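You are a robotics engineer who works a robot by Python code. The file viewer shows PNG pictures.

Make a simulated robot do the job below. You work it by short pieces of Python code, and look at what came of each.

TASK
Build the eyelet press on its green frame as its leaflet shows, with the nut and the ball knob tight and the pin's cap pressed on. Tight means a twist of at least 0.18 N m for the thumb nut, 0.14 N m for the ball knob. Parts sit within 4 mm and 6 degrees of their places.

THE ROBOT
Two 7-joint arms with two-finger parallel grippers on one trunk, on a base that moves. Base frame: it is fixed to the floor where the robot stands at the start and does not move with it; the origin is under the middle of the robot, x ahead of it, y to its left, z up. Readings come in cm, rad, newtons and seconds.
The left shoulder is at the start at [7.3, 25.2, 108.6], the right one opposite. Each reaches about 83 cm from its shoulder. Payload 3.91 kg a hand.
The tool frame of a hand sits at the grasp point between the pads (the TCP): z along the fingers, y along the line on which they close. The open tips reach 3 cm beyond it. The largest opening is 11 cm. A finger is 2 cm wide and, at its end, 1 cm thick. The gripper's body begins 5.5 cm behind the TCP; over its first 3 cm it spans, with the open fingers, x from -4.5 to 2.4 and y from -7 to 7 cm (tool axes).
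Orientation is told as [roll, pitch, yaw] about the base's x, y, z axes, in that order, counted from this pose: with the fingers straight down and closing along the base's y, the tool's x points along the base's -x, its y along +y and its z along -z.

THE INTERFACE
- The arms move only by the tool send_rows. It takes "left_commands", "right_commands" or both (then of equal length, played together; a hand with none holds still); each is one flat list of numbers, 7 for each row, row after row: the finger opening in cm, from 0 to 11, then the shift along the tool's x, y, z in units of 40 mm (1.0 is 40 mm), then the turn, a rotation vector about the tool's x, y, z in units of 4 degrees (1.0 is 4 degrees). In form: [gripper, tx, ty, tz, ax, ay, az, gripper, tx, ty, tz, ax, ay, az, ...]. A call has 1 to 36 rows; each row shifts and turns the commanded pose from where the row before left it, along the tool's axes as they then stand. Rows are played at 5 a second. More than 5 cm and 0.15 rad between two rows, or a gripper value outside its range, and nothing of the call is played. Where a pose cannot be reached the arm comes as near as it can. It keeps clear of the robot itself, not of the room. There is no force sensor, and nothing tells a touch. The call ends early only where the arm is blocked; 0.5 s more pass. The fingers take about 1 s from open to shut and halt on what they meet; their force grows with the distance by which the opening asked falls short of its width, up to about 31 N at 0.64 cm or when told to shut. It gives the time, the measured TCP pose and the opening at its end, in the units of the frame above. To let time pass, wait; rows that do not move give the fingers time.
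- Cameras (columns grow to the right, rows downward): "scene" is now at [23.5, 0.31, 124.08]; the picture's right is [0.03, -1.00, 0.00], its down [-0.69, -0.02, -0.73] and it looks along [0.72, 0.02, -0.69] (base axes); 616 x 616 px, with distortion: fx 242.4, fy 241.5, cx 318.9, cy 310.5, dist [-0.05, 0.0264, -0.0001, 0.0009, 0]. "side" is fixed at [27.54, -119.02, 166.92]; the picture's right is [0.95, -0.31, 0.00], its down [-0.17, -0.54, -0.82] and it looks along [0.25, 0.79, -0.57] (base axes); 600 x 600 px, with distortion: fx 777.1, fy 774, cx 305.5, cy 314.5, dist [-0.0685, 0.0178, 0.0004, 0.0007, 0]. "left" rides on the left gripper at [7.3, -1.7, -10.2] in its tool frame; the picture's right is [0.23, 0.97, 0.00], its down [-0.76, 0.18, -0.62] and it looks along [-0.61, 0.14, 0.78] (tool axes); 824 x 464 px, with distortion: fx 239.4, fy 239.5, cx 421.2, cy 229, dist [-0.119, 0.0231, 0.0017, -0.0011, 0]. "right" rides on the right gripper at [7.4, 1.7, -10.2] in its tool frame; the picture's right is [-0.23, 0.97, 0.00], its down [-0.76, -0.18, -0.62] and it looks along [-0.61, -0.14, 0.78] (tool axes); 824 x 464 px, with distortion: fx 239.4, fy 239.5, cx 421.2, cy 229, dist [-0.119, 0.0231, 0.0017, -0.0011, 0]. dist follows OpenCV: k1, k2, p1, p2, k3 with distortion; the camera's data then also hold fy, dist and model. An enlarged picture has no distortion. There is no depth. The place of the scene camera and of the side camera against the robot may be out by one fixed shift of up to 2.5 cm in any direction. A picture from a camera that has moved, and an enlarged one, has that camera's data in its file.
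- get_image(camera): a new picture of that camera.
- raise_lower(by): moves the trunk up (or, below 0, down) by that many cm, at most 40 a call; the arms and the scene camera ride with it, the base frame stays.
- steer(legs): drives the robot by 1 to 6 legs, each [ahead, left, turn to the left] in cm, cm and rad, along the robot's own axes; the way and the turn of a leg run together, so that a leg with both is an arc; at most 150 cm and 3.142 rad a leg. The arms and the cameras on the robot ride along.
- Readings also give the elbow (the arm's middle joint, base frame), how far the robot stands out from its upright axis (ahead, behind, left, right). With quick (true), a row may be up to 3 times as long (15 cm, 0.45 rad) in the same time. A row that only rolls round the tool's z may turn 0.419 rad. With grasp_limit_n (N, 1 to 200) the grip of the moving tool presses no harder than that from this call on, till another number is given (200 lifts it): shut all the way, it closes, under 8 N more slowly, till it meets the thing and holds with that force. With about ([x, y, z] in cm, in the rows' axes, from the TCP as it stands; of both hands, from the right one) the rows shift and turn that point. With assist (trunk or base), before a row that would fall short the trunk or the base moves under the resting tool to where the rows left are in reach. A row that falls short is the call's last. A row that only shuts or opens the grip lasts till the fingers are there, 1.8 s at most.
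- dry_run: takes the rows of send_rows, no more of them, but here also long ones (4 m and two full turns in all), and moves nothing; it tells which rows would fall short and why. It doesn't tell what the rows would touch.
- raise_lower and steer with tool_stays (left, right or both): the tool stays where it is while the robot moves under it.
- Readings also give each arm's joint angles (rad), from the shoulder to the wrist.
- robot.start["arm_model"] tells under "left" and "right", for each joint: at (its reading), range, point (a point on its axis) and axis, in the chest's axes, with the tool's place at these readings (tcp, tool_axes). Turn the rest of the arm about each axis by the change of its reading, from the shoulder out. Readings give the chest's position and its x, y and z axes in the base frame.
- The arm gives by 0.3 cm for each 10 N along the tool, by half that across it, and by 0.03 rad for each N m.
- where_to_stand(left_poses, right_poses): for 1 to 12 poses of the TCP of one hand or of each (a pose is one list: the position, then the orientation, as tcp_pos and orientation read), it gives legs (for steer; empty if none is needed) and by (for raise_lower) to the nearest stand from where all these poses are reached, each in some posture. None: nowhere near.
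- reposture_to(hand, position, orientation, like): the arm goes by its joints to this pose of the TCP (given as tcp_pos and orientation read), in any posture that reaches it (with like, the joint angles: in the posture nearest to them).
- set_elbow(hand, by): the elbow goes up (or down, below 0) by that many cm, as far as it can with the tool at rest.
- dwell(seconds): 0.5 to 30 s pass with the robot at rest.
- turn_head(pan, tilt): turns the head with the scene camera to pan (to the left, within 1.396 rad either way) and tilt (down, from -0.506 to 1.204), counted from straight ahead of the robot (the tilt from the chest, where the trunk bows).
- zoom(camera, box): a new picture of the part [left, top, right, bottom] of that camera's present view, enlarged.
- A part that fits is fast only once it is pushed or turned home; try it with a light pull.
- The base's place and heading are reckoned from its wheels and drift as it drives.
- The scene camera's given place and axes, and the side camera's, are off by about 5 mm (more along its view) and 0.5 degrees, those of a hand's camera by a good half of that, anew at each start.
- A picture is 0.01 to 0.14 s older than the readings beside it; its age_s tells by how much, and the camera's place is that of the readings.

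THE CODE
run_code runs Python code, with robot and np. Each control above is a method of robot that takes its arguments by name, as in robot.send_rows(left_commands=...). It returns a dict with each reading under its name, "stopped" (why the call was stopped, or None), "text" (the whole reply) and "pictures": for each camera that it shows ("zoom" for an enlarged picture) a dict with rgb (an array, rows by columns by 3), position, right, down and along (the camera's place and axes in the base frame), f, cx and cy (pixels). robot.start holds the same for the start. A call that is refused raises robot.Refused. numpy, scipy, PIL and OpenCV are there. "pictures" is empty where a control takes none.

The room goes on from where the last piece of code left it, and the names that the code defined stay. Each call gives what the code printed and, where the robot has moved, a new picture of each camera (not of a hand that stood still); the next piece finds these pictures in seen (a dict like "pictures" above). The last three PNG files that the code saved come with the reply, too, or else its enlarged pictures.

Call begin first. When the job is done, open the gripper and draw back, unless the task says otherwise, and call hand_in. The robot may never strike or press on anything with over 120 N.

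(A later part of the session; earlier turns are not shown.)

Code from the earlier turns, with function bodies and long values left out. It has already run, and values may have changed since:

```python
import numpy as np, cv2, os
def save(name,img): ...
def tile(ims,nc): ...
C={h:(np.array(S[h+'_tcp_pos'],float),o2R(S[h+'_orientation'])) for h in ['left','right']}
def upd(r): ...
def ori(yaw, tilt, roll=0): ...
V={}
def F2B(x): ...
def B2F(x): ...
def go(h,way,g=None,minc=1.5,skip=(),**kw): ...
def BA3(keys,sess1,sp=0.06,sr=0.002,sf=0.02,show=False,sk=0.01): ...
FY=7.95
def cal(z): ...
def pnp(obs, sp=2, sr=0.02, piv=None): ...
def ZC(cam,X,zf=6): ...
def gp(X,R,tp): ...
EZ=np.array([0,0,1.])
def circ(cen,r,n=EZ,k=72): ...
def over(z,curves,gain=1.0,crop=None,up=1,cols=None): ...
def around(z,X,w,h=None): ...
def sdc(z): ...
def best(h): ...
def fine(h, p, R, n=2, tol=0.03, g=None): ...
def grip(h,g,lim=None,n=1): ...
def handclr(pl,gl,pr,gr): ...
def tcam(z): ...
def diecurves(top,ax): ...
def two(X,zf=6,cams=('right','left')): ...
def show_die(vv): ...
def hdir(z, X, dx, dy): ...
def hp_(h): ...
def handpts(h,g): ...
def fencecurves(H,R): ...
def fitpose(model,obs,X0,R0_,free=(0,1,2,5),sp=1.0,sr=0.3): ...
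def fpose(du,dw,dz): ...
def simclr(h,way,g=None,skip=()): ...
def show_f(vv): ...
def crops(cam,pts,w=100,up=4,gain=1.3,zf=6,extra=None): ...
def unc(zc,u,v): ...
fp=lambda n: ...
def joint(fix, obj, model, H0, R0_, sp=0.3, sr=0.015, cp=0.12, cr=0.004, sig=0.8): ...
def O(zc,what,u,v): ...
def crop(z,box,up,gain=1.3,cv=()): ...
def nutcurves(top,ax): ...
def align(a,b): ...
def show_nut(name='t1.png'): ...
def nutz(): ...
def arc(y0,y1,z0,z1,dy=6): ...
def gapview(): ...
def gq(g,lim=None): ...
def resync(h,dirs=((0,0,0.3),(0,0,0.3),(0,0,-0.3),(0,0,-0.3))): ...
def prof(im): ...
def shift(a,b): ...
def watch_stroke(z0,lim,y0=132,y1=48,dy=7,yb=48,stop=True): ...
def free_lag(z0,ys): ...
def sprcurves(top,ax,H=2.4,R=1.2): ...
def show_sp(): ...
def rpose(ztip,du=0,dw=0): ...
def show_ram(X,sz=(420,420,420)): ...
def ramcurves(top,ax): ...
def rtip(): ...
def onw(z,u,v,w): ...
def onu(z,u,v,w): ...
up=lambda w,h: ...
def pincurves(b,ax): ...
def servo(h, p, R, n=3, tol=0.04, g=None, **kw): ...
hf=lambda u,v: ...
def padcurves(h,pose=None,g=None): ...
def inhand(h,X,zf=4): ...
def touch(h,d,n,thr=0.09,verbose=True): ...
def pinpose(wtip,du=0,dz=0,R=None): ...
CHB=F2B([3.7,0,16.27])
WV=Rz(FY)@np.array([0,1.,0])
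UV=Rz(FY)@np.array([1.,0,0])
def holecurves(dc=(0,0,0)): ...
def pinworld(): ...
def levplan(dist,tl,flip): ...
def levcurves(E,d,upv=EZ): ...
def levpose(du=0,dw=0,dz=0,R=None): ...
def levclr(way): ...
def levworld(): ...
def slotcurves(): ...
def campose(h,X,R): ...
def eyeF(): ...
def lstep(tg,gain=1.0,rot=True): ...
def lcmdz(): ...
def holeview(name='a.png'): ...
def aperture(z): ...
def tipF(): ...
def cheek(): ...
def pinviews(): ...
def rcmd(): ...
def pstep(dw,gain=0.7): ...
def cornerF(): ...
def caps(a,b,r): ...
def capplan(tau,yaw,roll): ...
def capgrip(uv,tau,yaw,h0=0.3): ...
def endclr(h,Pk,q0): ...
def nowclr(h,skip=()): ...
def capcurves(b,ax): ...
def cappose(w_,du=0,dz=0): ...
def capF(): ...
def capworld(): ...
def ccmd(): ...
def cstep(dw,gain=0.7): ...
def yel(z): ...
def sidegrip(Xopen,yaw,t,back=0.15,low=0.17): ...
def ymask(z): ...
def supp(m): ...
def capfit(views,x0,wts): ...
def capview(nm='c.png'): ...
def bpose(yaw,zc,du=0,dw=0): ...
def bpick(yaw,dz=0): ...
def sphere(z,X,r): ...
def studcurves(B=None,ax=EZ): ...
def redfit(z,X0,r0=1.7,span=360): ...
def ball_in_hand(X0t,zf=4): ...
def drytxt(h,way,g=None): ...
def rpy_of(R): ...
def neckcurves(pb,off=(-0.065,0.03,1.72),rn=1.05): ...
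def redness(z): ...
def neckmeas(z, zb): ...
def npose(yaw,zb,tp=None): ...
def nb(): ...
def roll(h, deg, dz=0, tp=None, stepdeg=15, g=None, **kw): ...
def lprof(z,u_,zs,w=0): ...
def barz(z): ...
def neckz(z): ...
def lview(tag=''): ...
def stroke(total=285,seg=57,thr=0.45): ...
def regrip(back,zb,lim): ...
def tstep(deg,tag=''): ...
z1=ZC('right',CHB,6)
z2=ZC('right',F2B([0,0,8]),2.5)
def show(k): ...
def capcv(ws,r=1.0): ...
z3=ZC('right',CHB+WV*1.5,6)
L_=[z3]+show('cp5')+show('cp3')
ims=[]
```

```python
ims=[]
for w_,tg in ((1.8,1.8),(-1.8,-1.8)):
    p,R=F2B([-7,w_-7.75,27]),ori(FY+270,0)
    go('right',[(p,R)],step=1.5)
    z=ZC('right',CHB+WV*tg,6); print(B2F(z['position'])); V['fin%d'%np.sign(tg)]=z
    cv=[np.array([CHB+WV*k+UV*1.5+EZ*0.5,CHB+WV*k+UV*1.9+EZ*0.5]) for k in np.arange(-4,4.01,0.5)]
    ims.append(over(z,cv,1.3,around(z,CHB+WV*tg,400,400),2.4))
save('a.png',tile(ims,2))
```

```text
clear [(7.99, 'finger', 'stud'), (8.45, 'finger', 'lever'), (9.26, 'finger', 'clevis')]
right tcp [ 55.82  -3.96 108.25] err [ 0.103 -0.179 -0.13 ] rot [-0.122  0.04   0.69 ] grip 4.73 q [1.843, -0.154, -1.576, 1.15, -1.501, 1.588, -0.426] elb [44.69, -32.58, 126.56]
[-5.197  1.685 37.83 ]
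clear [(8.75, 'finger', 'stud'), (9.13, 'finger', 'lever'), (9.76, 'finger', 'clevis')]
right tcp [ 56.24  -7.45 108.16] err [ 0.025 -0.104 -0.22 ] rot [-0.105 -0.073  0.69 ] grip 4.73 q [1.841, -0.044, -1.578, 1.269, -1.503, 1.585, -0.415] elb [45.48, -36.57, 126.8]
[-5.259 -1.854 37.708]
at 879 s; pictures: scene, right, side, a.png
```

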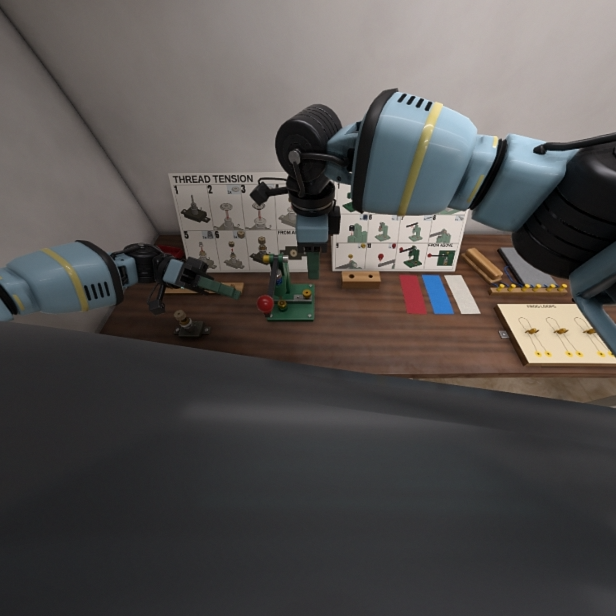

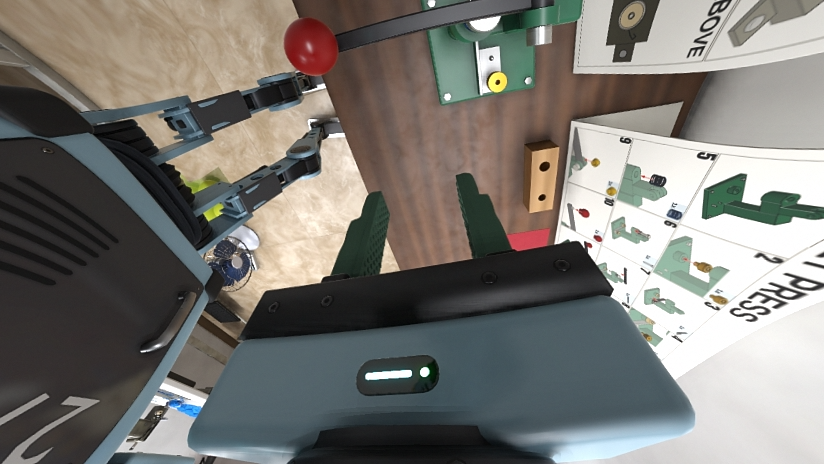

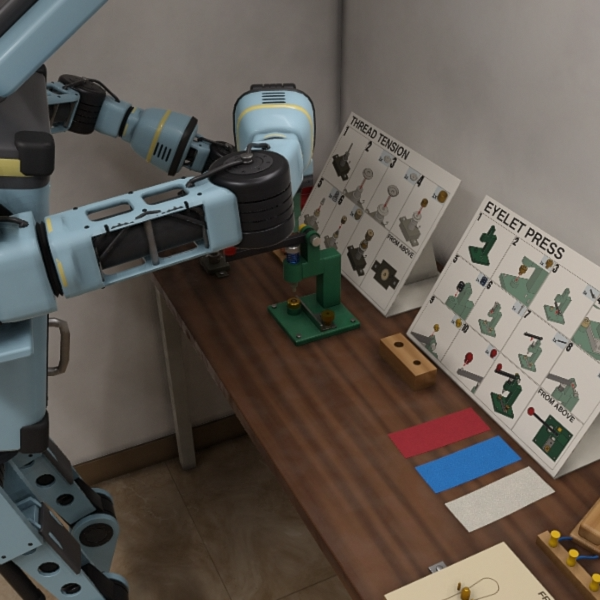

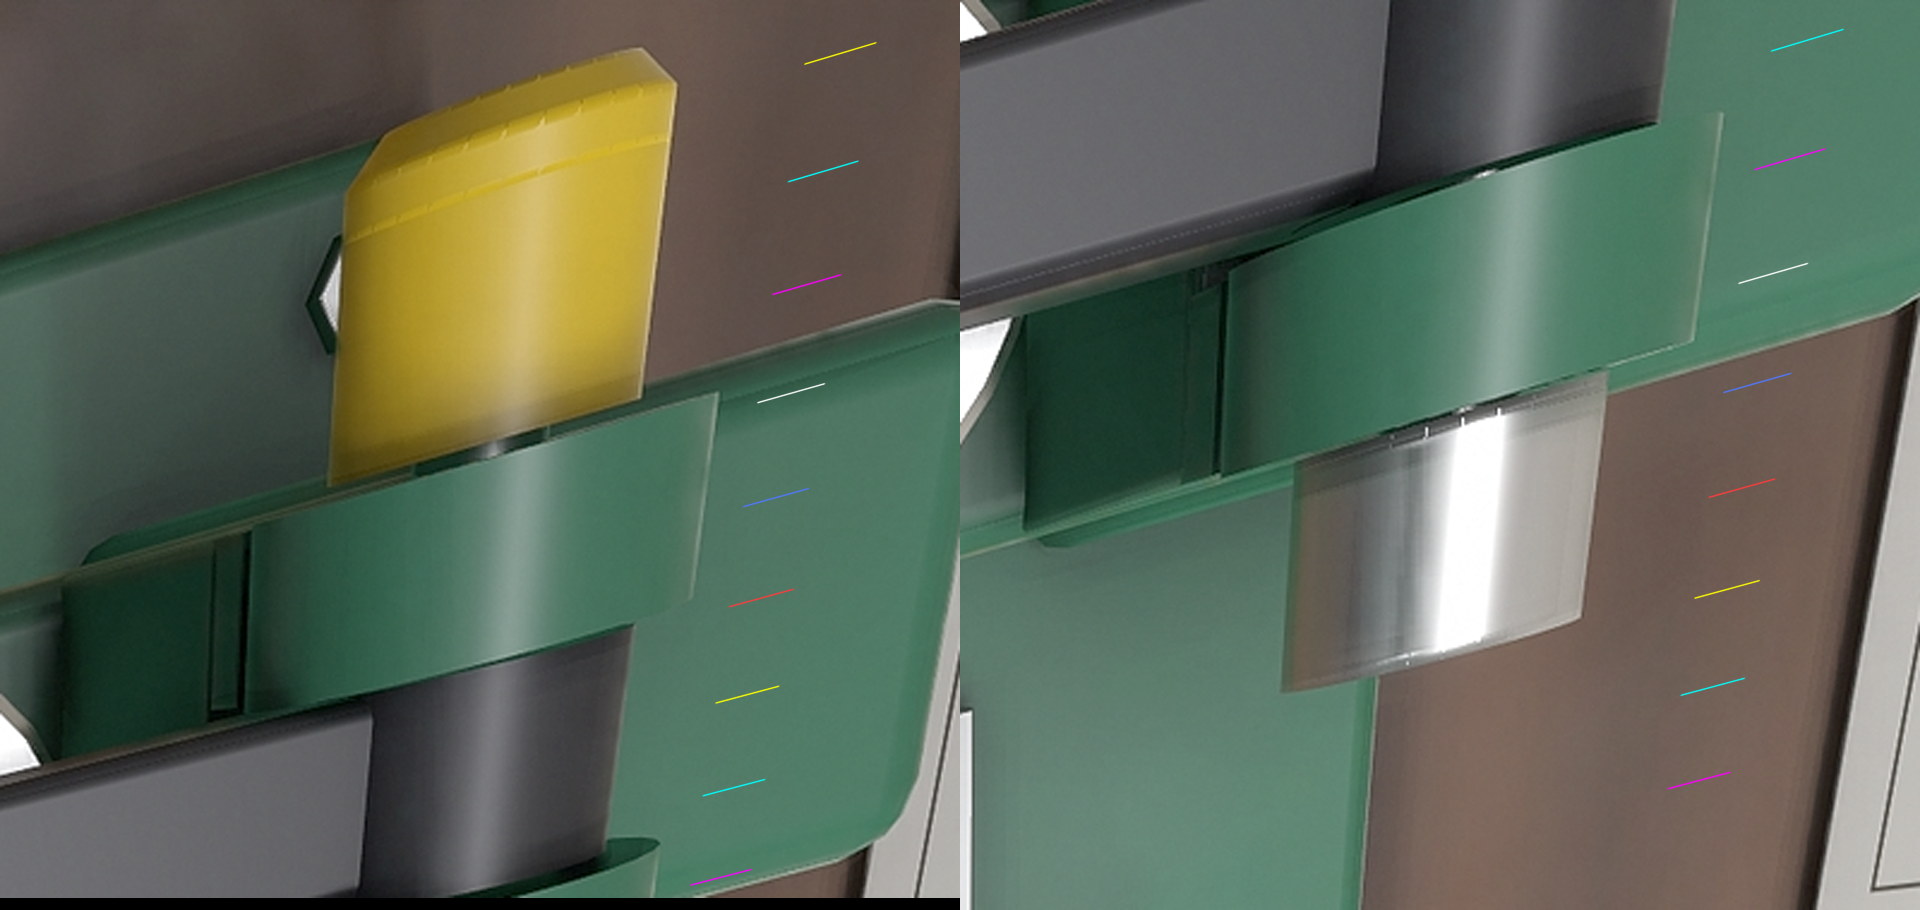

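```python
zc5=show('cp5')[0]
cv=[circ(CHB+WV*3.27,0.65,WV),circ(CHB+WV*3.05,0.8,WV),circ(CHB+WV*1.67,0.8,WV),circ(CHB+WV*1.59,1.25,WV),circ(CHB+WV*0.6,1.25,WV)]
a=over(zc5,cv,1.4,[270,130,540,460],3)
z=V['fin1']; b=over(z,cv,1.3,around(z,CHB+WV*1.8,400,400),2.4)
save('a.png',tile([a,b],2))
```

```text
at 879 s; pictures: a.png
```

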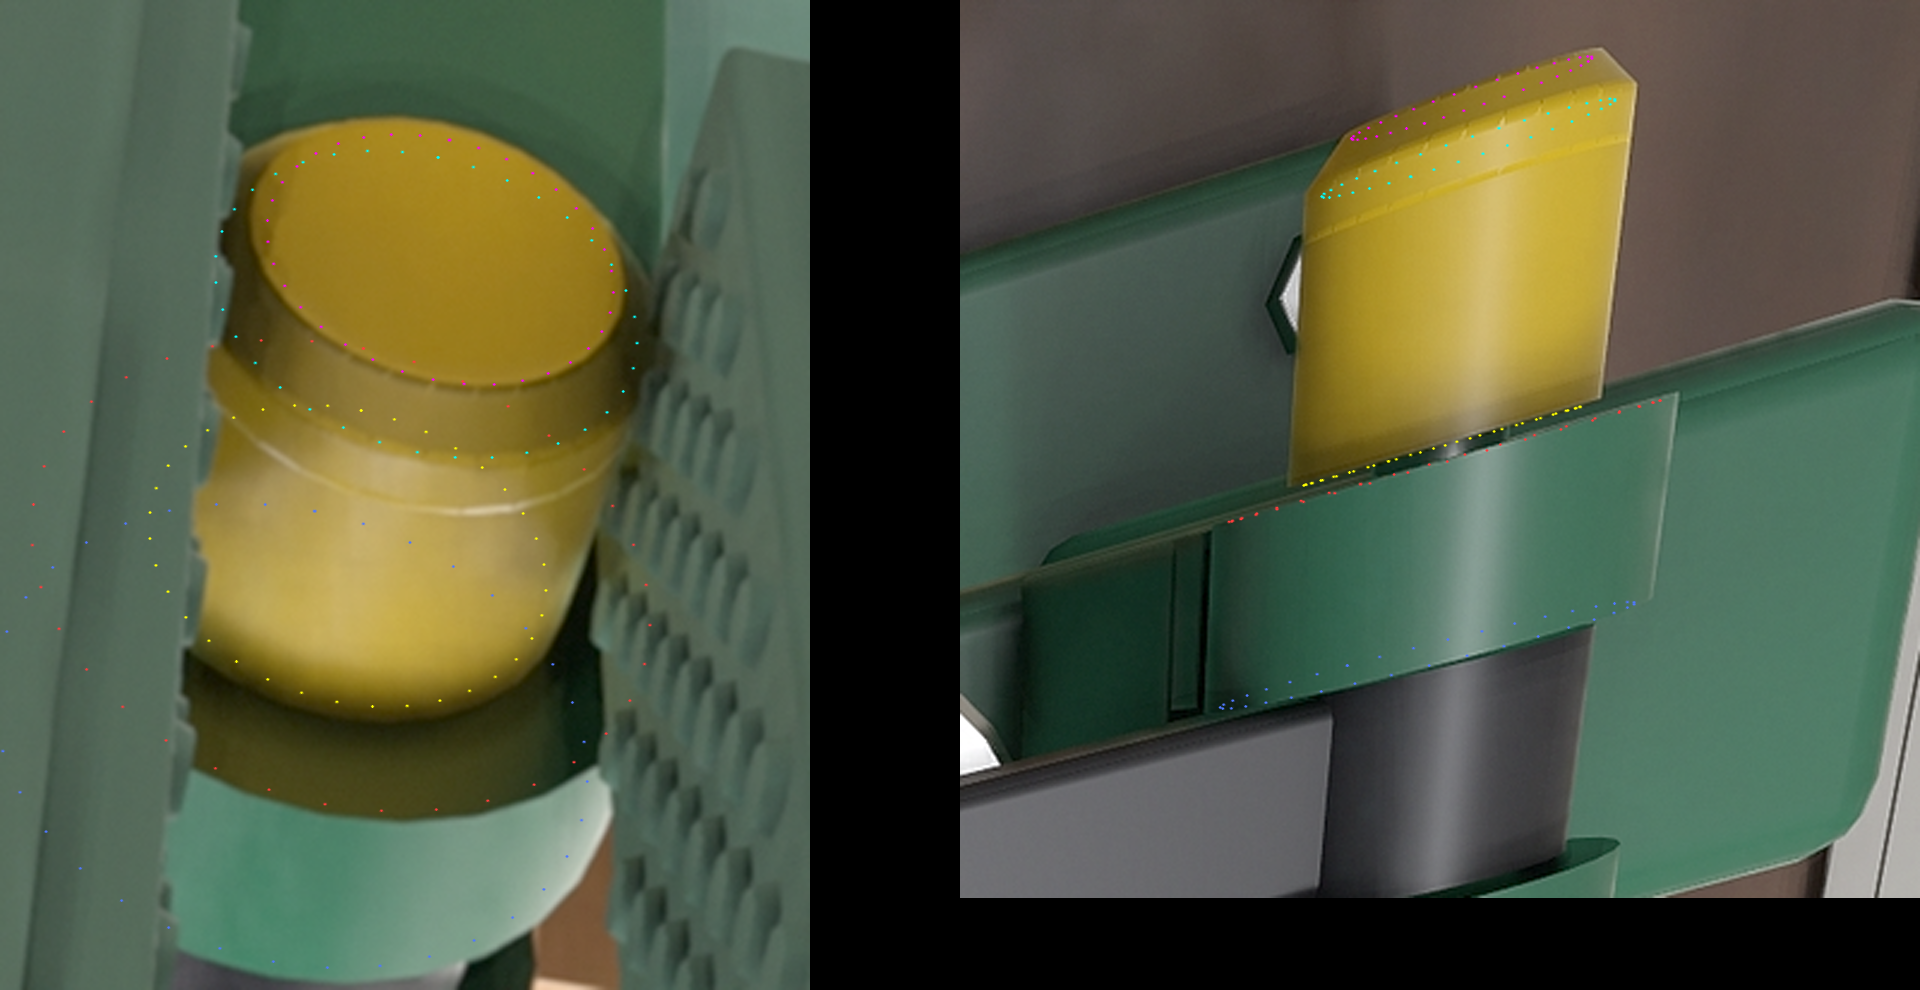

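```python
go('right',[(F2B([-14,-22,29]),ori(FY+270,0)),(F2B([-20,-36,29]),ori(FY+270,0))],g=8)
pl,Rl=C['left']
go('left',[(pl+WV*7+EZ*4,Rl),(pl+WV*10+EZ*12-UV*6,Rl)],g=8)
r=upd(robot.dwell(seconds=2))
zs=ZC('scene',F2B([-3,0,9]),4); zd=ZC('side',F2B([-3,0,9]),3.5)
save('a.png',np.hstack([over(zs,[],1.4)[:600],over(zd,[],1.4)[:600]]))
print(nowclr('left'),nowclr('right'))
```

```text
clear [(11.47, 'finger', 'stud'), (11.59, 'finger', 'clevis'), (11.78, 'finger', 'pinH')]
right tcp [ 47.16 -35.38 110.37] err [ 0.162 -0.04  -0.01 ] rot [-0.032 -0.178  0.69 ] grip 7.98 q [1.88, 0.862, -1.522, 2.155, -1.447, 1.641, -0.429] elb [35.98, -63.9, 127.17]
clear [(3.42, 'fore', 'wall'), (7.07, 'finger', 'lever'), (8.03, 'body', 'tension')]
left tcp [ 45.12  21.13 111.23] err [-0.265  0.208 -0.273] rot [0.22  0.004 0.41 ] grip 8.02 q [1.379, 1.506, -1.435, 1.702, -0.218, 1.443, 2.407] elb [17.69, 42.87, 122.57]
[(3.25, 'fore', 'wall'), (11.9, 'wrist2', 'wall'), (16.35, 'wrist', 'wall')] [(27.03, 'finger', 'table'), (33.27, 'cam', 'stud'), (33.59, 'finger', 'block')]
at 887 s; pictures: scene, right, left, side, a.png
```

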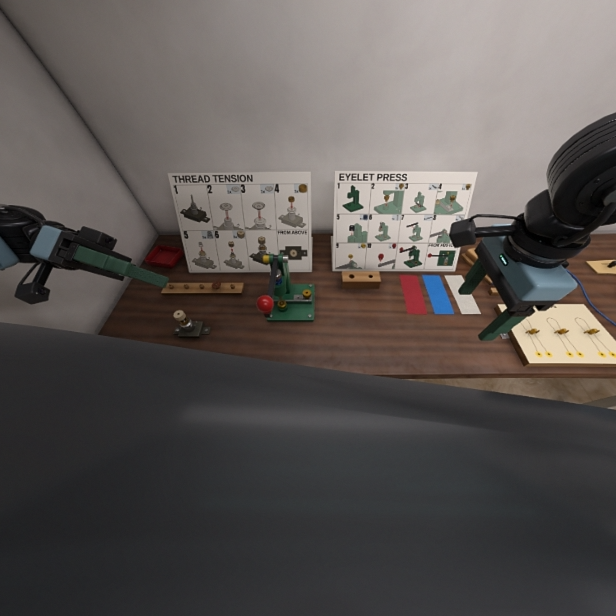

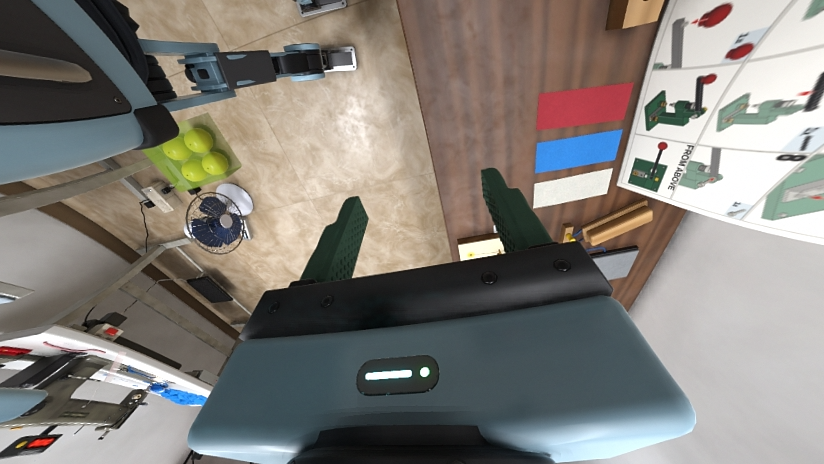

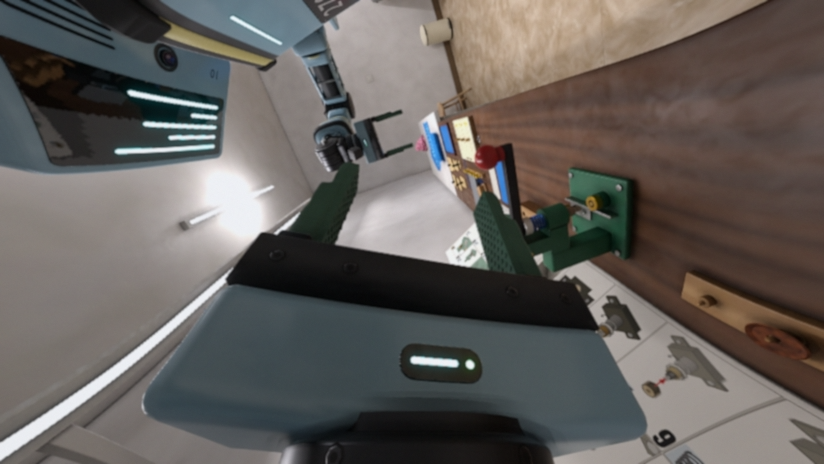

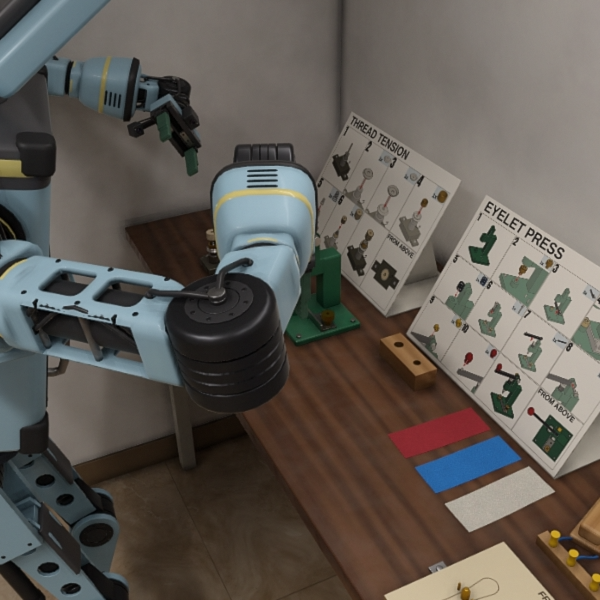

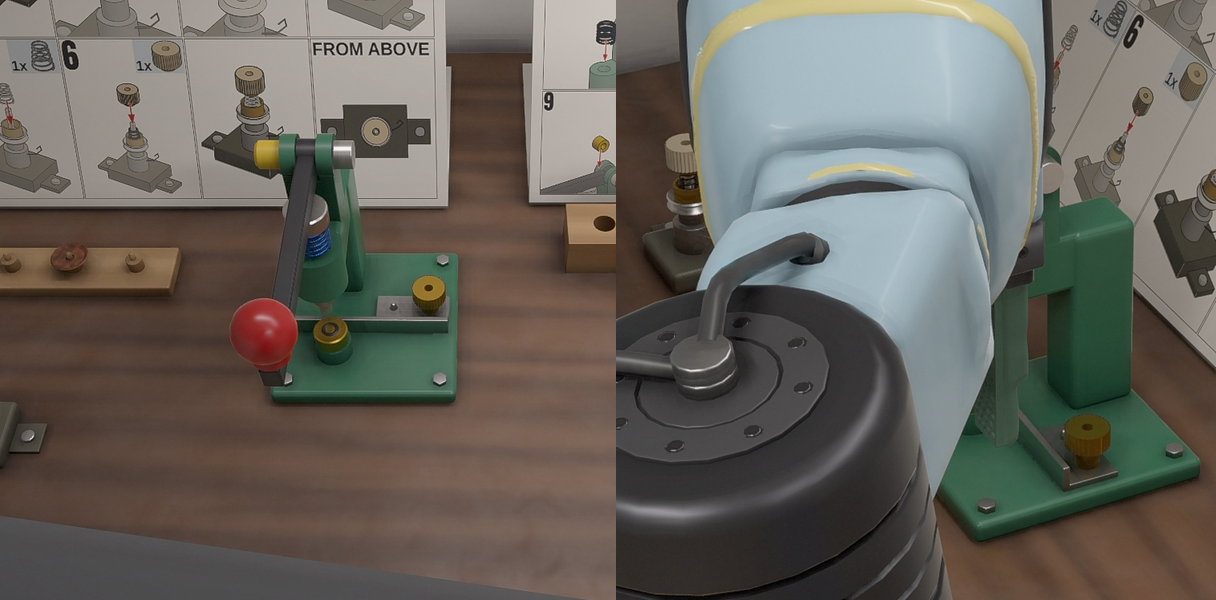

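```python
a=robot.zoom(camera='scene',box=[330,150,480,300])['pictures']['zoom']['rgb']
b=robot.zoom(camera='scene',box=[400,222,465,287])['pictures']['zoom']['rgb']
s0=robot.start['pictures']['side']['rgb']; s1=robot.get_image(camera='side')['pictures']['side']['rgb']
save('a.png',np.hstack([cv2.resize(a,None,fx=1.5,fy=1.5,interpolation=cv2.INTER_CUBIC),cv2.resize(b,None,fx=1.5,fy=1.5,interpolation=cv2.INTER_CUBIC)]))
save('b.png',np.hstack([s0,s1]))
```

```text
at 887 s; pictures: a.png, b.png
```

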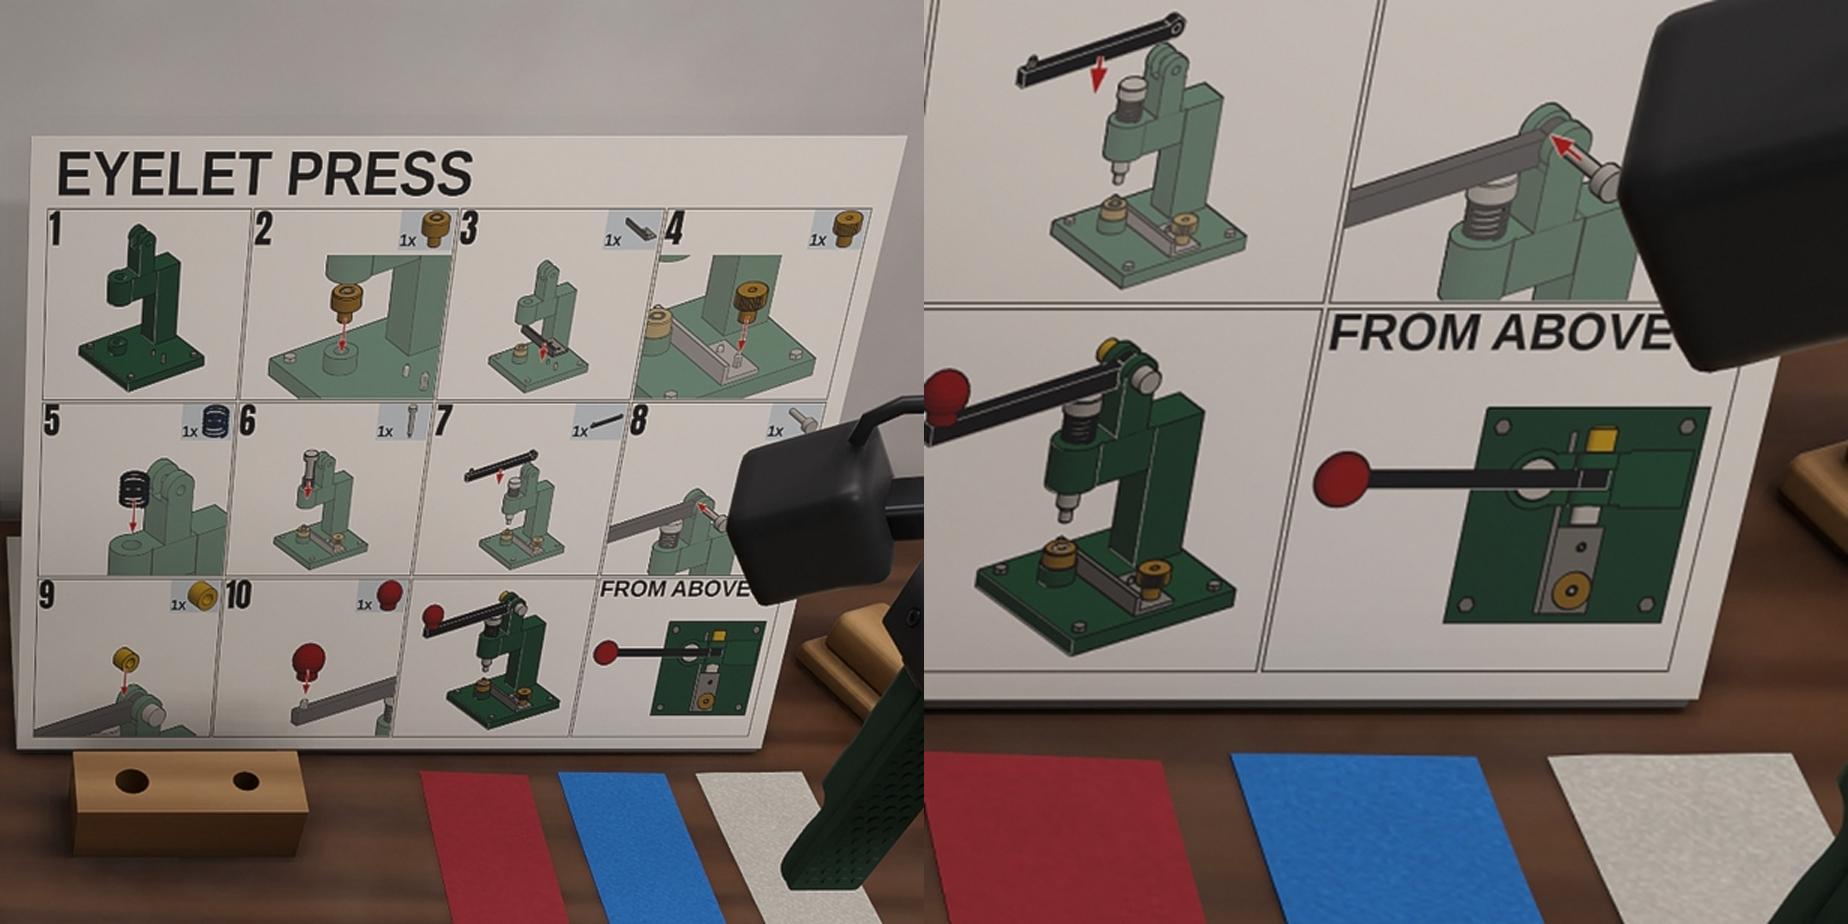

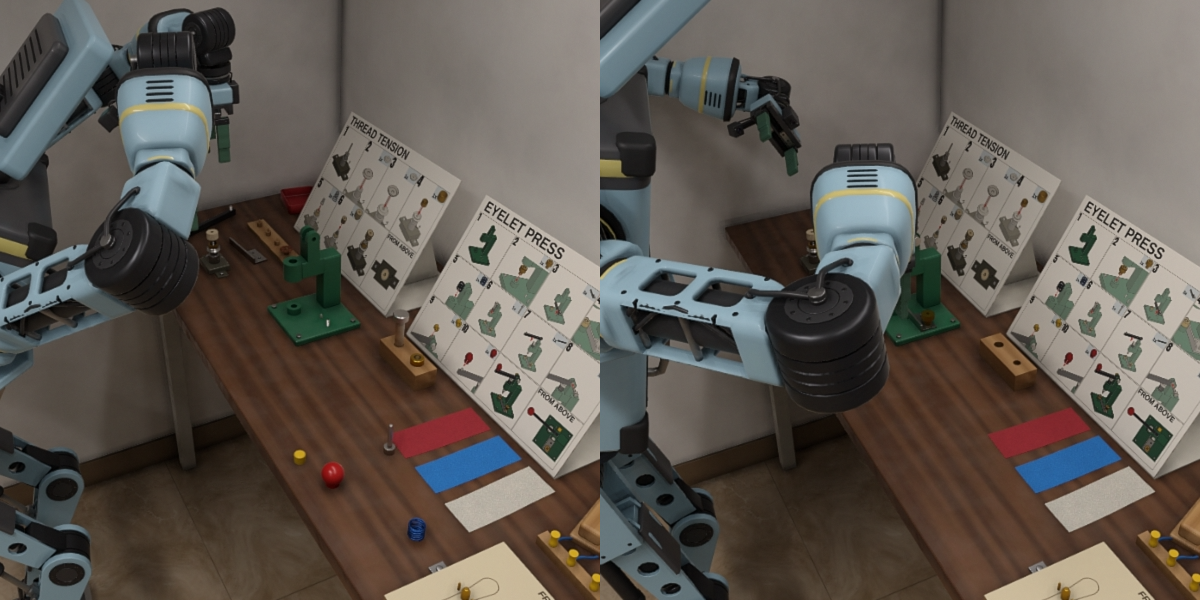

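Request:
hand_in()

```text
Handed in.
```

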